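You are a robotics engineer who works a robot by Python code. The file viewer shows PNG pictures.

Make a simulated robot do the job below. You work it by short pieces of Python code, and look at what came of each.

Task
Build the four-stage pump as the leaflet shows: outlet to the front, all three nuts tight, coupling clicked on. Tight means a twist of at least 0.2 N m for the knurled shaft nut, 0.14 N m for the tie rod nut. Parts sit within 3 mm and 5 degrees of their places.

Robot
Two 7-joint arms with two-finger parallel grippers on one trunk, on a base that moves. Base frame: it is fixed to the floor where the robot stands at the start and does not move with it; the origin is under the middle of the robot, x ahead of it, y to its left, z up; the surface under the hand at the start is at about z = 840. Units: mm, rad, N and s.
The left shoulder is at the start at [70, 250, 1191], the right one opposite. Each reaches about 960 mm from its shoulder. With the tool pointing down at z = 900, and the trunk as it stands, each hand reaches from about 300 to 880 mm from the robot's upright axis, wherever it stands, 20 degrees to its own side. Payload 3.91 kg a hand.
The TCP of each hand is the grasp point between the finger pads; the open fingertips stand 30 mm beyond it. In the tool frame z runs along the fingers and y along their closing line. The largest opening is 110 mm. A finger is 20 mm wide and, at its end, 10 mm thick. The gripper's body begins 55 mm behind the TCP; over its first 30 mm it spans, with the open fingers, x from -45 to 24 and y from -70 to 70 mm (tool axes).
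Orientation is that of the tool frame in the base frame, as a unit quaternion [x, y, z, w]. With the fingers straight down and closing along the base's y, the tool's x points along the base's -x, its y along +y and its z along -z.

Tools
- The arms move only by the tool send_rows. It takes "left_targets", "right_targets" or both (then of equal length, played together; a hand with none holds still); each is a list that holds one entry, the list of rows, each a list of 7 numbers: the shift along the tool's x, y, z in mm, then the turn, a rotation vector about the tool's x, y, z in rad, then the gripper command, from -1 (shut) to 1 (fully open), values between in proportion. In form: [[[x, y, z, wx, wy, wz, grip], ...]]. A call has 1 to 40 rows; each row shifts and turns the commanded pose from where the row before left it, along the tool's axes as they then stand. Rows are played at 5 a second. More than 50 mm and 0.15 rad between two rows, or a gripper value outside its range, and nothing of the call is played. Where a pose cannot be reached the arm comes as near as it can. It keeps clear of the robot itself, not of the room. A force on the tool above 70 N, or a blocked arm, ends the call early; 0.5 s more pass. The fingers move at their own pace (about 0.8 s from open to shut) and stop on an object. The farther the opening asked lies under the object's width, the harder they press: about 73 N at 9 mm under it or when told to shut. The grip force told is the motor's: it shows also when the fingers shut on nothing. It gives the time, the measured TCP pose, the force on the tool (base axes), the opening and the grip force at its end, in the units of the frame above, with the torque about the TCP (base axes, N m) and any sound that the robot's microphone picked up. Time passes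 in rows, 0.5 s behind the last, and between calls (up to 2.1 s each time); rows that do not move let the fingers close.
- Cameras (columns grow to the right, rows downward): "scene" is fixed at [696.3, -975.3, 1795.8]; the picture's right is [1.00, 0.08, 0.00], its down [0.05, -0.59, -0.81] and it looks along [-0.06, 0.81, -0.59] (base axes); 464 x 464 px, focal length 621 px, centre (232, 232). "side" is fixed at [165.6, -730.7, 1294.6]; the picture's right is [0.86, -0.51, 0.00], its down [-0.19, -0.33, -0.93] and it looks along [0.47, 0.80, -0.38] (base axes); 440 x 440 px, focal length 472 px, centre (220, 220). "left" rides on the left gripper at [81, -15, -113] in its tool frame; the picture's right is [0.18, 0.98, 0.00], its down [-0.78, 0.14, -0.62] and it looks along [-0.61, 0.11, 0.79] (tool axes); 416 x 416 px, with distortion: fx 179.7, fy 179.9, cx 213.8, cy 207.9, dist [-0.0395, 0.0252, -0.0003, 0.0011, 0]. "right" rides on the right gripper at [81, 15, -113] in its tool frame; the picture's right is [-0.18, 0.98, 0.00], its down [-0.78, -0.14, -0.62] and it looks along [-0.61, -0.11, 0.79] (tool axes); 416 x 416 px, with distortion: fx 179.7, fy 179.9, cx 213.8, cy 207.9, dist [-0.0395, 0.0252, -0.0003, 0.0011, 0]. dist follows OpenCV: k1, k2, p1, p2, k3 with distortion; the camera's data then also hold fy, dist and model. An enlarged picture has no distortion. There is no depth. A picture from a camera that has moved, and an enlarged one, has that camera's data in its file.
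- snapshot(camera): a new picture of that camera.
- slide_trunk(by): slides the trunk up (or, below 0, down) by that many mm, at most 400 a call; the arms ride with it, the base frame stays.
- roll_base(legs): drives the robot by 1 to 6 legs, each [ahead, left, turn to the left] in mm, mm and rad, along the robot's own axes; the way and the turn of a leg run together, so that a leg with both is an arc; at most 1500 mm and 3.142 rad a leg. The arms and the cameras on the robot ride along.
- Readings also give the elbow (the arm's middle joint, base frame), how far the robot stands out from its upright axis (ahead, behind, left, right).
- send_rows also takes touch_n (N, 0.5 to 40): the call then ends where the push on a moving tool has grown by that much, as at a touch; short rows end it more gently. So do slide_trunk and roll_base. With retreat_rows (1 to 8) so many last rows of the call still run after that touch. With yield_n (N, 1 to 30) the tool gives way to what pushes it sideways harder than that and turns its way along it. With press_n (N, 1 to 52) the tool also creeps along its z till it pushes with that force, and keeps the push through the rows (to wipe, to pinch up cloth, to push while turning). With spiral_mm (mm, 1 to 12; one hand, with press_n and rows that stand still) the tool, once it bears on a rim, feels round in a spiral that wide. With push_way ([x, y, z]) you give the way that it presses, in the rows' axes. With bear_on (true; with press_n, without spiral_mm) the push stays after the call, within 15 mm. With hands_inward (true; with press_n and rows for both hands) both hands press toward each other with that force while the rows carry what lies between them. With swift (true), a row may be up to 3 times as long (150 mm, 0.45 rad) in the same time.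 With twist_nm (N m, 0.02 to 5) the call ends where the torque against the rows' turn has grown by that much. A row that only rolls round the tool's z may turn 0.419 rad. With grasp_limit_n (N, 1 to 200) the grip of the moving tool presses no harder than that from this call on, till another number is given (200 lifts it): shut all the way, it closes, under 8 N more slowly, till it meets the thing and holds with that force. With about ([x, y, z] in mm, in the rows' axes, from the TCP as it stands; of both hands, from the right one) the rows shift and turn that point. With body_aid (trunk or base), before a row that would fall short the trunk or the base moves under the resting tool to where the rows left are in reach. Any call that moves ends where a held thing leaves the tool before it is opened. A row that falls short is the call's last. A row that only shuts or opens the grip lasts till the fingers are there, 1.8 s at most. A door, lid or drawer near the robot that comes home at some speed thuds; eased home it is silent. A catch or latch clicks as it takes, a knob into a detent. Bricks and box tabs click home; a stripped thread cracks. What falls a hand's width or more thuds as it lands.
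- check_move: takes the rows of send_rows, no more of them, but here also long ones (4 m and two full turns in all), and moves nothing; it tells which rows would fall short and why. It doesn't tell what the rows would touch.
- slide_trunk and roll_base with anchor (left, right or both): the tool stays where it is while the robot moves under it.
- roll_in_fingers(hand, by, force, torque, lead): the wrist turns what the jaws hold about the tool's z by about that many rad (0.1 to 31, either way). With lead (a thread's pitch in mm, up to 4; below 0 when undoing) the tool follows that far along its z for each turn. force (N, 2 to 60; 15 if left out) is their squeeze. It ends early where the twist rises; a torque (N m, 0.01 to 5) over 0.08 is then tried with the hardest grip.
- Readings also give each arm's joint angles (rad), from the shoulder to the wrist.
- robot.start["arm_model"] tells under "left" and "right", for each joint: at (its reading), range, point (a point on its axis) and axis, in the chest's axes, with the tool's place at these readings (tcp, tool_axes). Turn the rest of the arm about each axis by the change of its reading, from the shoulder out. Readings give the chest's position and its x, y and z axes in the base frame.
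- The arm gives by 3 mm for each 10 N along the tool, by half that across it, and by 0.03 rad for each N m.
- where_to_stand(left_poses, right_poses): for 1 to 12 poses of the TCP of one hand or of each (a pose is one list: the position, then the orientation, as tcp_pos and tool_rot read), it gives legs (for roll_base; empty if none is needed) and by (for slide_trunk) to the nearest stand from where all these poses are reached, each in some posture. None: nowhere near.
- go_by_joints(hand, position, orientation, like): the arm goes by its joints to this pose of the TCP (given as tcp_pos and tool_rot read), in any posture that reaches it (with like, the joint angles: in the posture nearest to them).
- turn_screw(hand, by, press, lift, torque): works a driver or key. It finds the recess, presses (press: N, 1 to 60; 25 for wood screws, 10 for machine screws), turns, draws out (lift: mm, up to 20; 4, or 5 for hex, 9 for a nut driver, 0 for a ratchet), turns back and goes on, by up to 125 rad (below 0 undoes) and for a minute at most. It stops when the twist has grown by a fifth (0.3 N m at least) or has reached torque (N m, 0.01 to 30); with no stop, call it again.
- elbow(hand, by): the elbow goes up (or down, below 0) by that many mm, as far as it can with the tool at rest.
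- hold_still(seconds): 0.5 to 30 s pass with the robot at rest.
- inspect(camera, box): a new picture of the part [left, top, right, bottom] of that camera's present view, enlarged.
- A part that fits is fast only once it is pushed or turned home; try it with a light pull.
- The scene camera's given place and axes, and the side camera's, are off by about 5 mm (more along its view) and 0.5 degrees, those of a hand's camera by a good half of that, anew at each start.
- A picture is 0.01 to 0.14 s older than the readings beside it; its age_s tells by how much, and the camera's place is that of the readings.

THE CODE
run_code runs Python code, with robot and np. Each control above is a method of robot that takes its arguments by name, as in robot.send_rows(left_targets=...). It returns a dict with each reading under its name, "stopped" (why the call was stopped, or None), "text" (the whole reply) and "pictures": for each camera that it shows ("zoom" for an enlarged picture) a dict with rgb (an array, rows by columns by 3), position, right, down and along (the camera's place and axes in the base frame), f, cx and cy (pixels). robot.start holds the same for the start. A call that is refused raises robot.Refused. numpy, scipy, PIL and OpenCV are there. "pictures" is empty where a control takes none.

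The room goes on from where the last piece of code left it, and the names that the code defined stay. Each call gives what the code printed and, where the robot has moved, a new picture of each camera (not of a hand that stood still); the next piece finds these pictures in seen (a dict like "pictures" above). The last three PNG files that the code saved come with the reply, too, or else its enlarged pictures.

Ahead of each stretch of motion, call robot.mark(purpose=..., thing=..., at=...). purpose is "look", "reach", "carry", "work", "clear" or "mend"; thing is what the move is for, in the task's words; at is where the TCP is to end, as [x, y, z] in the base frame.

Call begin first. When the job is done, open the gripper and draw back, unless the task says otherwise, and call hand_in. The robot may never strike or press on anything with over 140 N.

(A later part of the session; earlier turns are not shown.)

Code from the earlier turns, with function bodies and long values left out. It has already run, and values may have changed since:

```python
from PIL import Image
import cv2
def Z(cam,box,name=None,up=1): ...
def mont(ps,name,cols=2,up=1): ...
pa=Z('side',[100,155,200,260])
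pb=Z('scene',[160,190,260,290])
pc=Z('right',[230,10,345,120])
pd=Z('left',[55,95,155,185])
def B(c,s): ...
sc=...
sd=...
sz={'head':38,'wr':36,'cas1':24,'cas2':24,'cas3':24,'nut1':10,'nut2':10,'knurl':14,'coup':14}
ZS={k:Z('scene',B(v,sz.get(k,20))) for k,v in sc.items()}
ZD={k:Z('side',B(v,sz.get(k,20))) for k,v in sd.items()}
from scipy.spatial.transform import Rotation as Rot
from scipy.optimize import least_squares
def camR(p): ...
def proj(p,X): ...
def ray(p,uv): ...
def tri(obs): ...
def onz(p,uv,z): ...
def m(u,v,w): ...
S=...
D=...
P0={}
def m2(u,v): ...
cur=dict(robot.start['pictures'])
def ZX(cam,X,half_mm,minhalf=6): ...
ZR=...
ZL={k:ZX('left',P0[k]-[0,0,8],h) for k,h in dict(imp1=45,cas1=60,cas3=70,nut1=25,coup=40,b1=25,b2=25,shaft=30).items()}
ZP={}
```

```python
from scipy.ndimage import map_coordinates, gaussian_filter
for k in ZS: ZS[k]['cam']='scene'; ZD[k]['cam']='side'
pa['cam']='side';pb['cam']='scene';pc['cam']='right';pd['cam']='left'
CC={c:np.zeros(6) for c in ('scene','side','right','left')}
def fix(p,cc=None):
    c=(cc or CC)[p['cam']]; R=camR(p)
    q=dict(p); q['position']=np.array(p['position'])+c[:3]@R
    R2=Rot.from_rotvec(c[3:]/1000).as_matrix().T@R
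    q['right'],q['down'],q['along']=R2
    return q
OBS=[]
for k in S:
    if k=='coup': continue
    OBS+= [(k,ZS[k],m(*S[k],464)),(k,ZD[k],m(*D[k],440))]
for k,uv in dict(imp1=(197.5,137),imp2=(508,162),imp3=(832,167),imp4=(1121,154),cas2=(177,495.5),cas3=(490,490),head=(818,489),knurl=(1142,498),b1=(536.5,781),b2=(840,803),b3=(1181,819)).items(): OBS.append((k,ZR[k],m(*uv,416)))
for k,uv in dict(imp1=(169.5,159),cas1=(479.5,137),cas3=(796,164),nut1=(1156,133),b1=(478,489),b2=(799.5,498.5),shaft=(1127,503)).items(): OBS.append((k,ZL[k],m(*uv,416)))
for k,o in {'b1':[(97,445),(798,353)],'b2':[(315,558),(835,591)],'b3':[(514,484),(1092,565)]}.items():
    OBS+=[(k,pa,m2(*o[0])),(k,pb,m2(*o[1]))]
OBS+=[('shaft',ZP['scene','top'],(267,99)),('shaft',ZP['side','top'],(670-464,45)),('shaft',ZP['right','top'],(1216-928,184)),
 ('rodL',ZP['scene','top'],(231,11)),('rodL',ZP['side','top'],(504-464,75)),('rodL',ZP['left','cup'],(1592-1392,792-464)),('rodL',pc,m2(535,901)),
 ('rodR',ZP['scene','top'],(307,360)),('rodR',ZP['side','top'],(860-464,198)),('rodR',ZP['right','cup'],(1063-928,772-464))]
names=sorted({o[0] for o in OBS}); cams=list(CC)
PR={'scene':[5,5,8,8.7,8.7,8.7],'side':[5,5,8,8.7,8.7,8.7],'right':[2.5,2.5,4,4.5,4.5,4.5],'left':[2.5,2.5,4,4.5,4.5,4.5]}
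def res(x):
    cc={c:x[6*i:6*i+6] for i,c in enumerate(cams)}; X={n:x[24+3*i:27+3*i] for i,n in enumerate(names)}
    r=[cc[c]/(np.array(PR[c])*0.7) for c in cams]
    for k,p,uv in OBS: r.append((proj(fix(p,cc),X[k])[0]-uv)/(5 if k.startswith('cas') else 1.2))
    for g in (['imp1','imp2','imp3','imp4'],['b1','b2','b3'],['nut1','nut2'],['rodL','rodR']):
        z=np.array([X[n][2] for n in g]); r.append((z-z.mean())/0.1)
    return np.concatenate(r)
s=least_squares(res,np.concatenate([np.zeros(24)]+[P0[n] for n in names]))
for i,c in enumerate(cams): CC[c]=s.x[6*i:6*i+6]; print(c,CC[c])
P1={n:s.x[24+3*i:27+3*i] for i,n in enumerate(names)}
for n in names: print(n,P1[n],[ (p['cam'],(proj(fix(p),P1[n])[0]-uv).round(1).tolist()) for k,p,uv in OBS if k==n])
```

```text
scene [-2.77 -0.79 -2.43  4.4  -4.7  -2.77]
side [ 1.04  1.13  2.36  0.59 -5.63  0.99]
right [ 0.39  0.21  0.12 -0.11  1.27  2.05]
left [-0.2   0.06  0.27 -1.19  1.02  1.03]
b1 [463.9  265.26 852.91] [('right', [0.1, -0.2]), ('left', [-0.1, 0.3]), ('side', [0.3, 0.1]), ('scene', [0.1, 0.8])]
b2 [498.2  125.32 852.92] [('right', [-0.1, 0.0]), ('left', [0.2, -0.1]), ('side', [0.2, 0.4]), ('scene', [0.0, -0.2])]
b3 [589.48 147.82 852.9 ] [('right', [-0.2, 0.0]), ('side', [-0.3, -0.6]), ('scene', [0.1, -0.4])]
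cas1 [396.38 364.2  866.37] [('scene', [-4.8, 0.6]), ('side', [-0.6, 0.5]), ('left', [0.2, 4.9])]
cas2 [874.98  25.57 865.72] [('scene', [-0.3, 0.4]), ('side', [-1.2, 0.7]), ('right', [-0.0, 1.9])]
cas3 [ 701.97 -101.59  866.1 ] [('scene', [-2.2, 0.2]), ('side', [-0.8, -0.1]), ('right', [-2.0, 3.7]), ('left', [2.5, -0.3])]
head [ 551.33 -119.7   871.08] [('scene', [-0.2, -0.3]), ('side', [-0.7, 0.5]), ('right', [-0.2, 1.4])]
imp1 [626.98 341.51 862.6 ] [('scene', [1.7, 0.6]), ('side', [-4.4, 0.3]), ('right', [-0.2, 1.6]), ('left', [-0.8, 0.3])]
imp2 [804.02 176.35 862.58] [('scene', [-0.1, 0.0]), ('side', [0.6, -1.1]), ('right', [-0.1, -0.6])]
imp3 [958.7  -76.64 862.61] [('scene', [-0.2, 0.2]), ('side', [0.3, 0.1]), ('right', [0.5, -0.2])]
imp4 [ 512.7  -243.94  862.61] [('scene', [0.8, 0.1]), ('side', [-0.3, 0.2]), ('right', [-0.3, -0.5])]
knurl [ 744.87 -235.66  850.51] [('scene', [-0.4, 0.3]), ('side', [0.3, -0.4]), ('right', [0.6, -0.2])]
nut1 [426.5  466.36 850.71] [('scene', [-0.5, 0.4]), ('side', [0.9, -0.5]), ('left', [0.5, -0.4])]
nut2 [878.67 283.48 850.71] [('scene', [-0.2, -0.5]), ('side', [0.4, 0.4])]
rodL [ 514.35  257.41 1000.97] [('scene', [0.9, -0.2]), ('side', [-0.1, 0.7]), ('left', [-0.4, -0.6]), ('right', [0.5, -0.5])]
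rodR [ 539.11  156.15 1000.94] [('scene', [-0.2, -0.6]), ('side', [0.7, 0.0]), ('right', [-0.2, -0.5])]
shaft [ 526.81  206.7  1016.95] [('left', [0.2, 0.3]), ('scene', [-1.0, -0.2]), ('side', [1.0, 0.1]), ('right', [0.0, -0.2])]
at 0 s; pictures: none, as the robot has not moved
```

```python
from PIL import ImageDraw
def circ(c,r,a0=0,a1=360,n=72):
    a=np.radians(np.linspace(a0,a1,n)); P=np.array(c,float)+r*np.stack([np.cos(a),np.sin(a),0*a],1); T=np.stack([-np.sin(a),np.cos(a),0*a],1); return P,T
def line(a,b,n=12,t0=0.0,t1=1.0):
    a=np.array(a,float);b=np.array(b,float);t=np.linspace(t0,t1,n)[:,None]; return a+(b-a)*t,np.tile((b-a)/np.linalg.norm(b-a),(n,1))
def cat(L): return np.concatenate([l[0] for l in L]),np.concatenate([l[1] for l in L])
def U(deg): return np.array([np.cos(np.radians(deg)),np.sin(np.radians(deg)),0])
def hexa(c,af,yaw,t0=0.18,sides=range(6)):
    # yaw: direction of a corner
    R=af/np.sqrt(3); c=np.array(c,float)
    return cat([line(c+R*U(yaw+60*i),c+R*U(yaw+60*i+60),10,t0,1-t0) for i in sides])
def azim(p,c):
    d=fix(p)['position']-np.array(c); return np.degrees(np.arctan2(d[1],d[0]))
def sil(p,c,r,z0,z1,n=14,sides=(90,-90)):
    a=azim(p,[c[0],c[1],z0]); 
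    return cat([line(np.array([c[0],c[1],z0])+r*U(a+s),np.array([c[0],c[1],z1])+r*U(a+s),n) for s in sides])
def near(p,c,r,w=80,n=50): a=azim(p,c); return circ(c,r,a-w,a+w,n)
def far(p,c,r,w=80,n=50): a=azim(p,c)+180; return circ(c,r,a-w,a+w,n)
def find(p,P,T,w,thr=2.0):
    q=fix(p); uv=proj(q,P); t=proj(q,P+0.05*T)-uv; t/=np.linalg.norm(t,axis=1)[:,None]; n=np.stack([-t[:,1],t[:,0]],1)
    if 'sm' not in p: p['sm']=gaussian_filter(p['rgb'].astype(float),(0.9,0.9,0))
    s=np.arange(-w,w+0.01,0.25); G=uv[:,None,:]+n[:,None,:]*s[None,:,None]
    g=0
    for ch in range(3):
        I=map_coordinates(p['sm'][:,:,ch],[G[...,1]-0.5,G[...,0]-0.5],order=3,mode='nearest'); g=g+(np.gradient(I,axis=1)*4)**2
    g=np.sqrt(g); k=np.argmax(g*np.exp(-0.5*(s/(0.9*w))**2),1); i=np.arange(len(k))
    H,W=p['rgb'].shape[:2]
    ok=(g[i,k]>thr)&(k>0)&(k<len(s)-1)&(uv[:,0]>3)&(uv[:,0]<W-3)&(uv[:,1]>3)&(uv[:,1]<H-3)
    return G[i,k],n,ok
def efit(model,x0,ps,ws=(6,4,2.5,2),prior=None,thr=2.0,keep=None):
    x=np.array(x0,float); x00=x.copy(); qs=[fix(p) for p in ps]
    for w in ws:
        E=[find(p,*model(x,p),w,thr) for p in ps]
        def r(x):
            o=[(((proj(q,model(x,p)[0])-e)*n).sum(1))[ok] for p,q,(e,n,ok) in zip(ps,qs,E)]
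            if prior is not None: o.append((x-x00)/np.array(prior))
            return np.concatenate(o)
        s=least_squares(r,x,loss='cauchy' if prior is None else 'soft_l1',f_scale=max(w/5,0.4)); x=s.x
    if keep is not None: keep[:]=E
    return x,round(float(np.median(abs(s.fun))),2)
def over(p,Ps,up=2,col=(255,0,255)):
    im=Image.fromarray(p['rgb']); im=im.resize((int(im.width*up),int(im.height*up)),Image.BICUBIC); d=ImageDraw.Draw(im)
    for u,v in proj(fix(p),Ps)*up: d.ellipse([u-1.2,v-1.2,u+0.2,v+0.2],fill=col)
    return np.array(im)
def pics(k): return [d[k] for d in (ZS,ZD,ZR,ZL) if k in d]
hexm=lambda x,p: hexa(x[:3],x[3],x[4])
H={};ims=[]
for k,af in (('imp1',15),('imp2',15),('imp3',15),('imp4',15),('nut1',13),('nut2',13)):
    ps=[p for p in pics(k) if not(k=='imp1' and p['cam']=='side')]
    best=min((efit(hexm,[*P1[k],af,y],ps) for y in (0,15,30,45)),key=lambda t:t[1])
    x=best[0]; x[4]%=60; H[k]=x; print(k,x,best[1]); ims.append(over(ps[0],hexm(x,0)[0],1))
mont(ims,'a.png',3)
```

```text
imp1 [626.84 341.5  862.76  14.44  51.54] 0.13
imp2 [804.25 176.34 862.63  14.44   4.05] 0.04
imp3 [958.98 -76.54 862.64  14.46   4.15] 0.03
imp4 [ 512.85 -243.83  862.47   14.47    4.25] 0.01
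nut1 [426.66 466.38 850.65  13.17  49.98] 0.16
nut2 [878.88 283.26 850.62  13.11  16.17] 0.08
at 0 s; pictures: a.png
```

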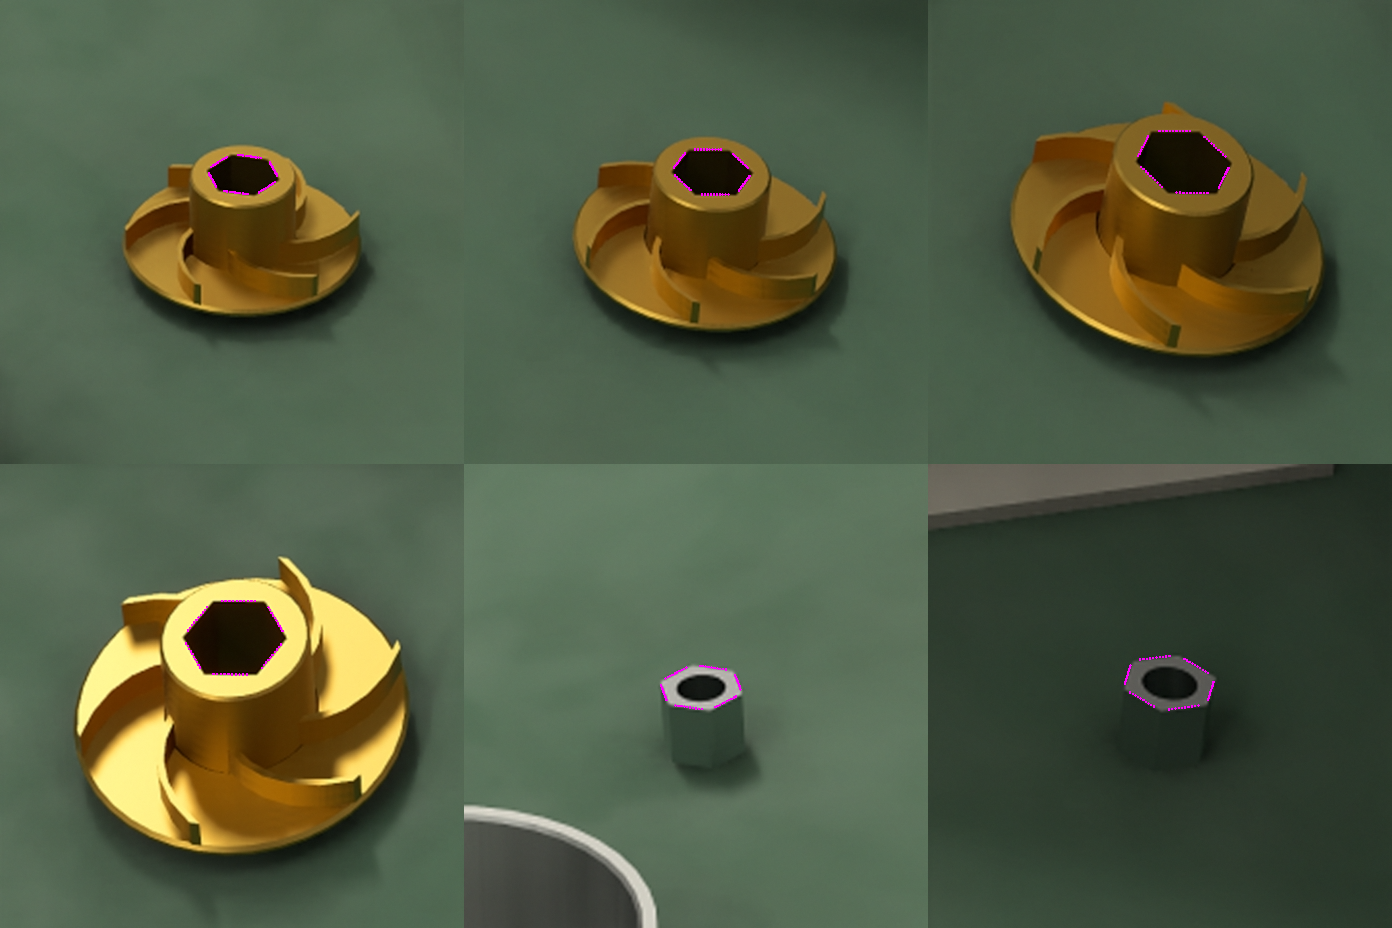

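```python
def rect(p,o,ex,ey,xr,yr,s=8,grid=5,lab=(0,0)):
    xs=np.arange(xr[0],xr[1],1/s)+0.5/s; ys=np.arange(yr[1],yr[0],-1/s)-0.5/s
    X,Y=np.meshgrid(xs,ys); P=np.array(o,float)+X[...,None]*ex+Y[...,None]*ey
    uv=proj(fix(p),P.reshape(-1,3)).reshape(*X.shape,2).astype(np.float32)-0.5
    im=Image.fromarray(cv2.remap(p['rgb'],uv[...,0],uv[...,1],cv2.INTER_CUBIC)); d=ImageDraw.Draw(im,'RGBA')
    if grid:
        for gx in np.arange(np.ceil(xr[0]/grid)*grid,xr[1],grid):
            u=(gx-xr[0])*s; d.line([u,0,u,im.height],fill=(0,255,255,110 if gx==0 else 45)); d.text((u+1,0),'%g'%gx,fill=(255,255,0))
        for gy in np.arange(np.ceil(yr[0]/grid)*grid,yr[1],grid):
            v=(yr[1]-gy)*s; d.line([0,v,im.width,v],fill=(0,255,255,45)); d.text((0,v-10),'%g'%gy,fill=(255,255,0))
    return np.array(im)
EZ=np.array([0,0,1.])
def prof(p,c,w,z0,z1,s=8,grid=5):
    a=azim(p,[c[0],c[1],z0]); return rect(p,[c[0],c[1],0],U(a+90),EZ,(-w,w),(z0,z1),s,grid)
def top(p,c,w,s=8,grid=5): return rect(p,c,U(0),U(90),(-w,w),(-w,w),s,grid)
mont([prof(ZD['imp4'],H['imp4'],32,825,872,12),prof(ZD['cas3'],P1['cas3'],45,820,885,9),prof(ZD['knurl'],P1['knurl'],20,828,862,18),prof(ZD['nut2'],H['nut2'],14,830,858,22)],'a.png',2)
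mont([prof(ZP['side','top'],P1['shaft'],20,955,1022,14),prof(pa,P1['shaft'],55,835,1022,5)],'b.png',2)
mont([top(ZP[c,'top'],[*P1['shaft'][:2],968],14,20) for c in ('scene','side','right','left')],'c.png',2)
```

```text
at 0 s; pictures: a.png, b.png, c.png
```

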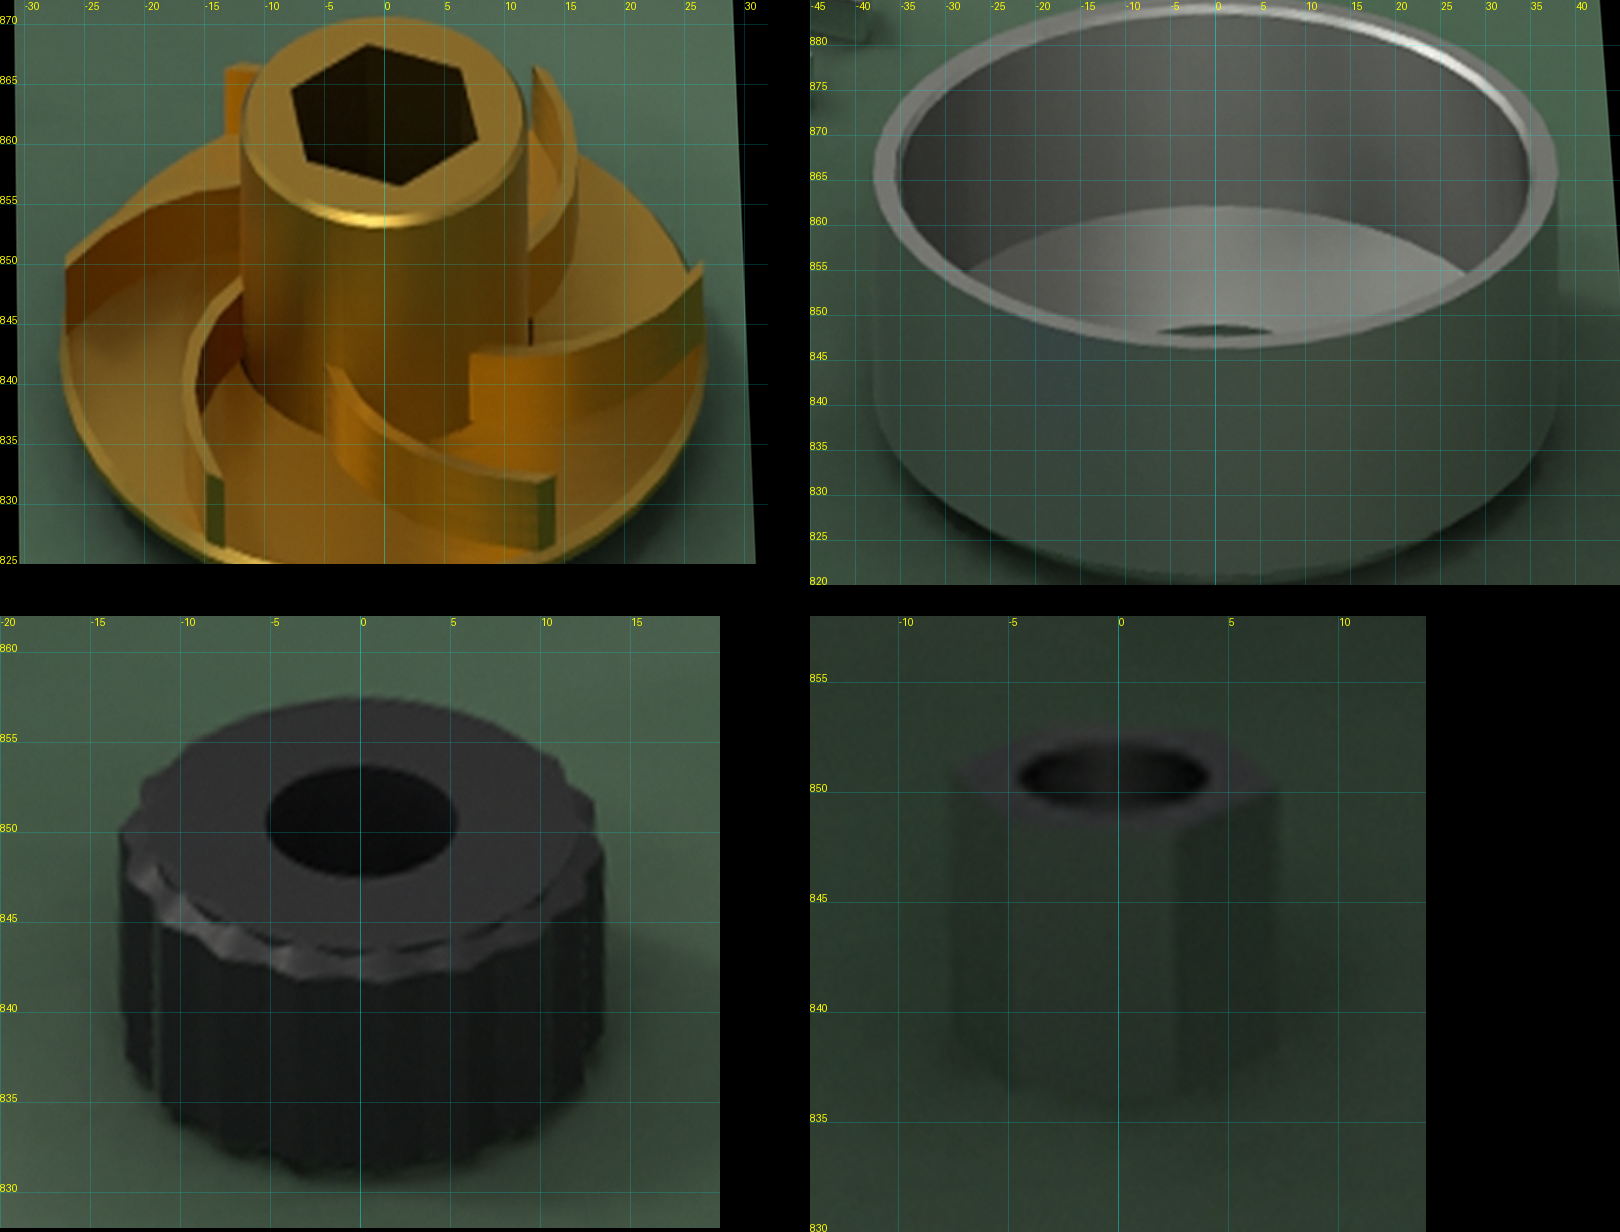

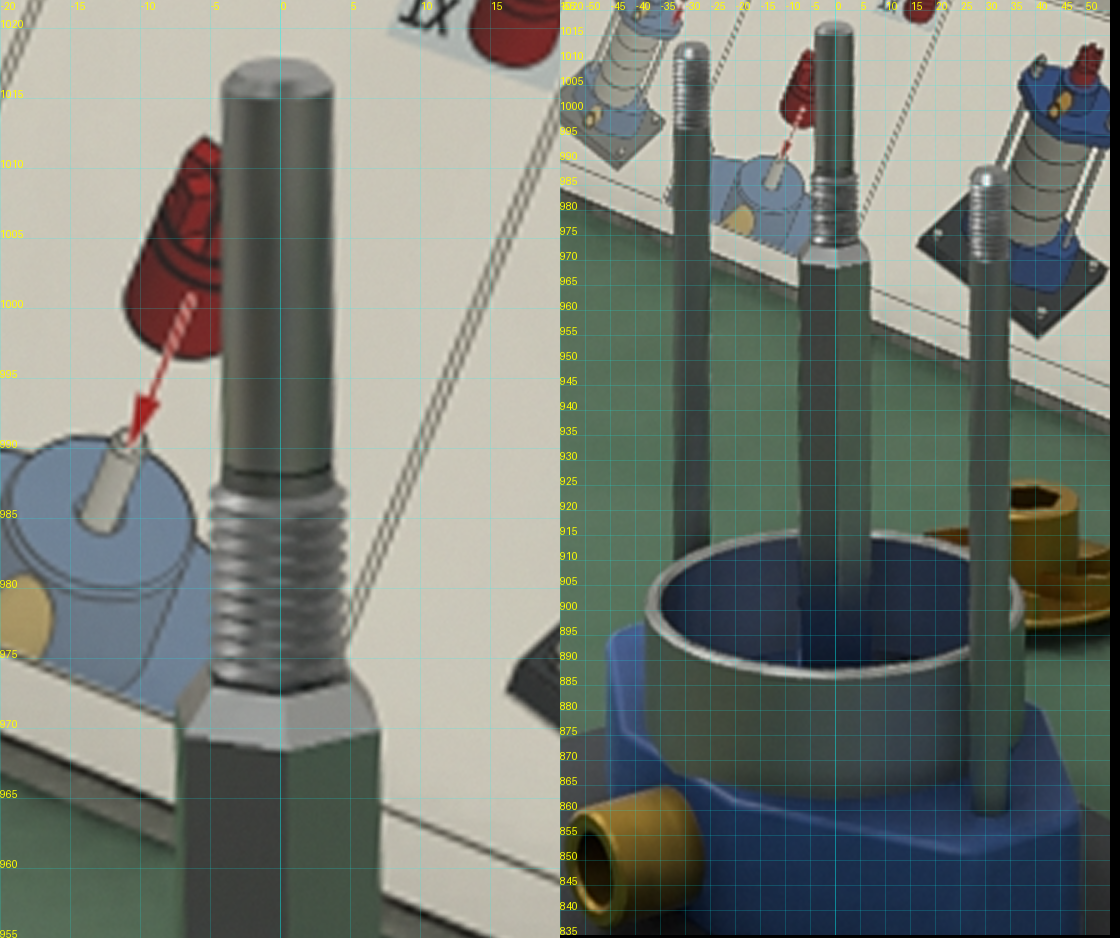

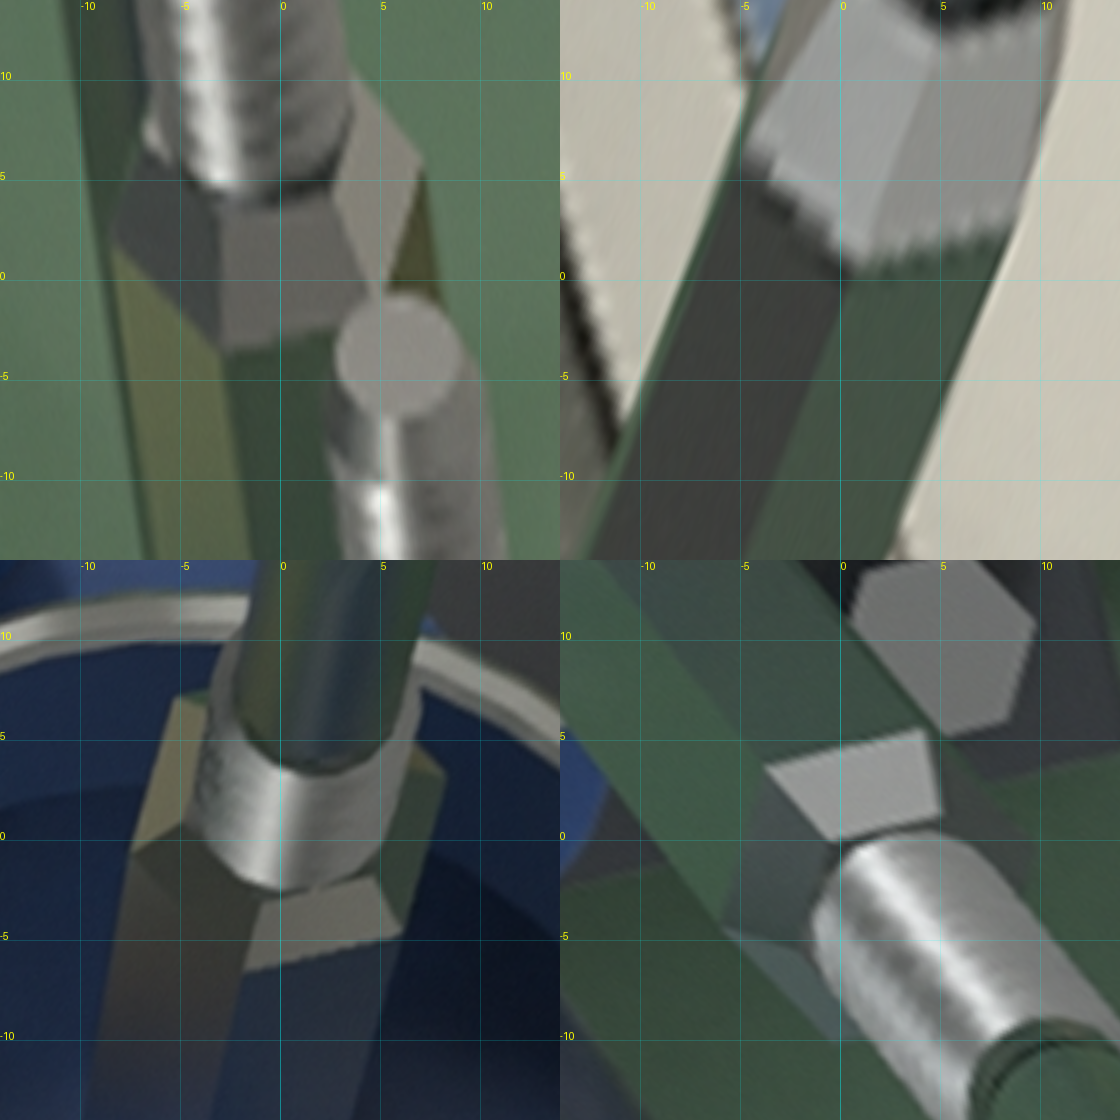

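```python
Tr=np.array(robot.start['right_tcp_pos']); Tl=np.array(robot.start['left_tcp_pos'])
g1=ZX('scene',Tr+[0,0,55],110); g2=ZX('scene',Tl+[-20,0,55],120); g3=ZX('side',Tl+[-20,0,55],120)
g4=ZX('scene',Tr+[0,0,0],70)
g5=Z('right',[90,140,190,260]); g6=Z('right',[255,140,365,250])
mont([g1,g2,g3,g4,g5,g6],'a.png',3)
sp=dict(cur['scene'],cam='scene'); dp=dict(cur['side'],cam='side')
for n,uv in dict(frontR=(128,460),frontM=(122,270),backR=(462,415),backM=(340,180),lf_br=(288,244),lf_bl=(248,165),foot=(356,235)).items(): print(n,onz(fix(sp),uv,838.7))
print('leaf top right',tri([(fix(sp),(355,147.5)),(fix(dp),(243.5,102))]))
print('leaf bottom right',tri([(fix(sp),(288,244)),(fix(dp),(206,209))]))
print(onz(fix(dp),(283,417),838.7),onz(fix(dp),(0,218),838.7))
mont([Z('side',[0,200,240,440]),Z('scene',[0,264,200,464]),Z('left',[0,0,300,200])],'b.png',3)
```

```text
frontR [ 457.37 -346.28  838.7 ]
frontM [327.79 169.2  838.7 ]
backR [1060.63 -199.87  838.7 ]
backM [881.16 641.1  838.7 ]
lf_br [729.68 308.58 838.7 ]
lf_bl [601.33 708.39 838.7 ]
foot [907.13 362.85 838.7 ]
leaf top right (array([ 872.35,  346.94, 1104.76]), [1.32, 1.32])
leaf bottom right (array([729.47, 304.11, 842.24]), [0.18, 0.18])
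[ 464.7  -376.67  838.7 ] [248.27 527.58 838.7 ]
at 0 s; pictures: a.png, b.png
```

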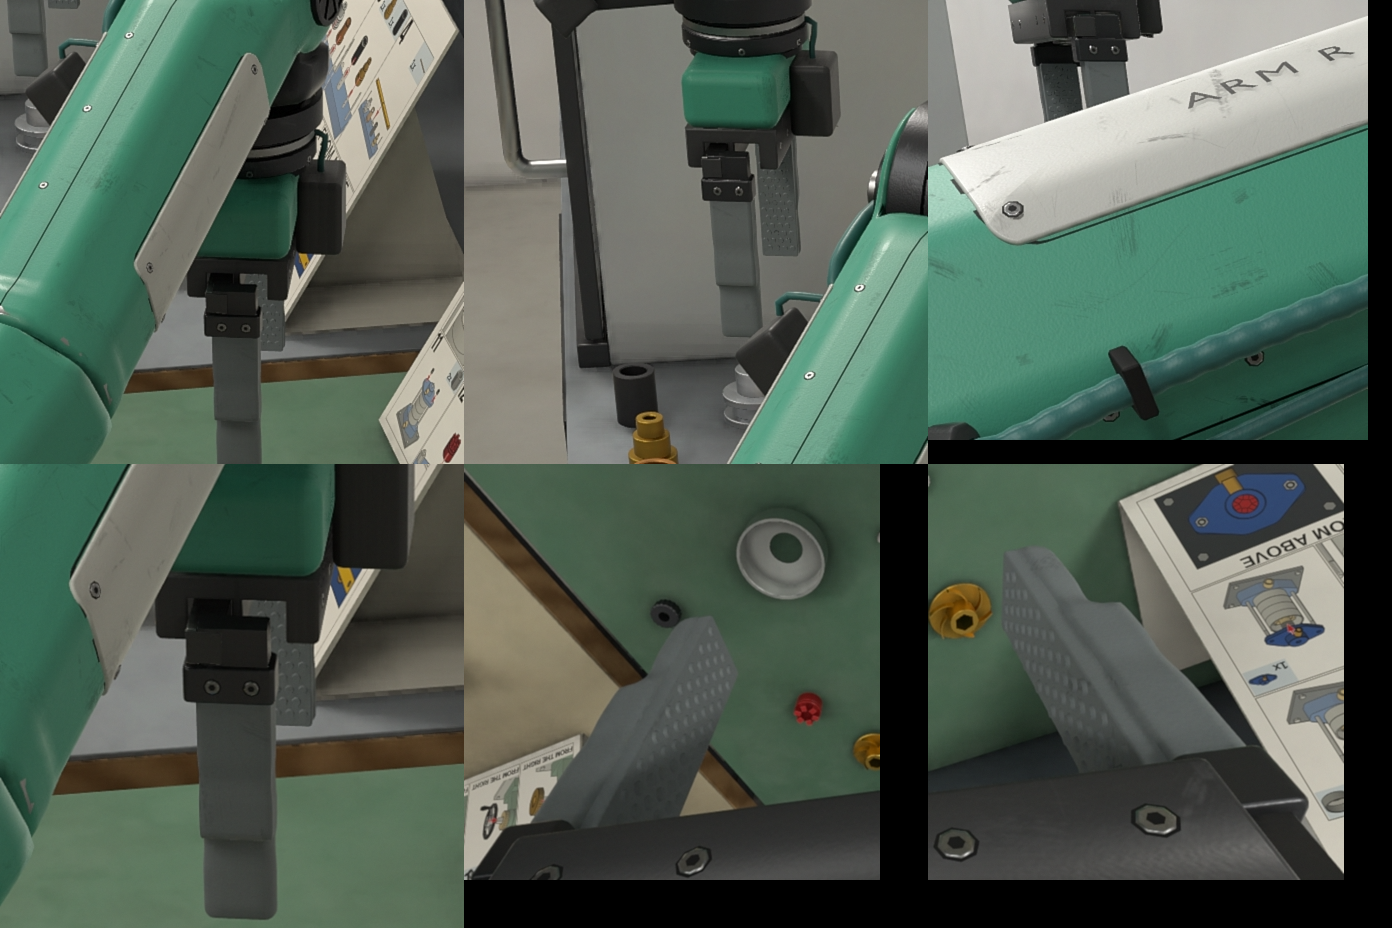

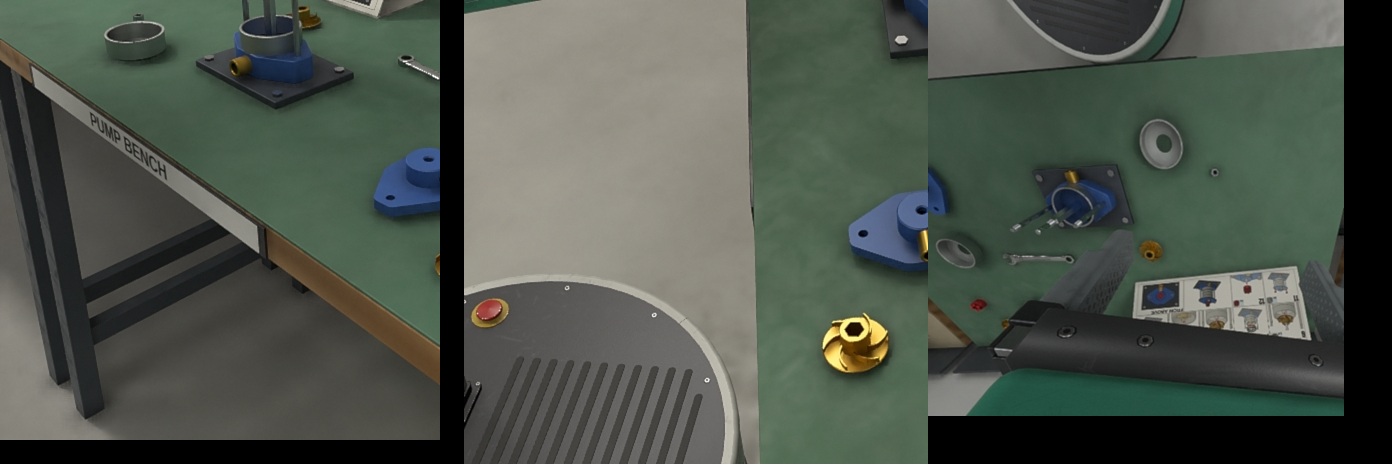

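```python
cm=lambda x,p: circ(x[:3],x[3])
for k in ('cas1','cas2','cas3'):
    x,e=efit(cm,[*P1[k],38.2],pics(k),ws=(5,3,2,2)); H[k]=x; print(k,x,e)
for k in ('cas1','cas2','cas3'):
    x,e=efit(lambda x,p: far(p,[*H[k][:2],x[0]],x[1],70),[840,14.5],pics(k),ws=(12,6,3,2)); print(k,'hole',x,e)
x,e=efit(cm,[*P1['knurl'],5.3],pics('knurl')); H['knurl']=x; print('knurl',x,e)
x,e=efit(cm,[*P1['shaft'][:2],901,38],[ZP[c,'cup'] for c in cams],ws=(3,2,2)); print('cup',x,e)
hA=tri([(fix(ZS['head']),m(1171.5,569,464)),(fix(ZD['head']),m(1139,569,440)),(fix(ZR['head']),m(763,383.5,416))])
hB=tri([(fix(ZS['head']),m(1420.5,534,464)),(fix(ZD['head']),m(1324,464,440)),(fix(ZR['head']),m(883.5,572,416))])
hA=efit(cm,[*hA[0],4.5],pics('head'),ws=(3,2,2))[0];hB=efit(cm,[*hB[0],4.5],pics('head'),ws=(3,2,2))[0]
print(hA,hB,(hA+hB)/2,np.linalg.norm((hA-hB)[:2]),np.degrees(np.arctan2(*(hB-hA)[1::-1])))
print('rods',np.linalg.norm(P1['rodL']-P1['rodR']))
X=tri([(fix(ZS['coup']),m(562,876,464)),(fix(ZD['coup']),m(541,815,440)),(fix(ZR['coup']),m(171,841,416))]);print(X);P1['coup']=X[0]
mont([prof(ZD['head'],P1['head'],60,800,900,6),prof(ZD['coup'],P1['coup'],22,825,878,12),top(ZR['head'],(hA+hB)[:3]/2,75,5,10),prof(ZD['cas1'],H['cas1'],45,818,885,9)],'a.png',2)
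mont([rect(g4,Tr+[0,-65,0],U(0),EZ,(-50,50),(-40,110),5),rect(g1,Tr+[0,-62,0],U(0),EZ,(-60,60),(-10,150),5)],'b.png',2)
```

```text
cas1 [397.14 364.49 866.58  38.07] 0.25
cas2 [875.18  25.48 866.6   38.03] 0.02
cas3 [ 702.53 -101.15  866.5    38.03] 0.25
cas1 hole [840.4   15.02] 0.02
cas2 hole [840.55  14.95] 0.0
cas3 hole [840.52  14.92] 0.24
knurl [ 745.01 -235.73  850.56    5.33] 0.24
cup [526.87 206.42 901.78  37.88] 0.35
[ 501.54 -134.16  852.42    4.41] [ 601.86 -106.29  852.48    4.39] [ 551.7  -120.23  852.45    4.4 ] 104.12518631263353 15.52496460915374
rods 104.24553822779198
(array([ 878.8 , -132.96,  862.3 ]), [0.1, 0.12, 0.08])
at 0 s; pictures: a.png, b.png
```

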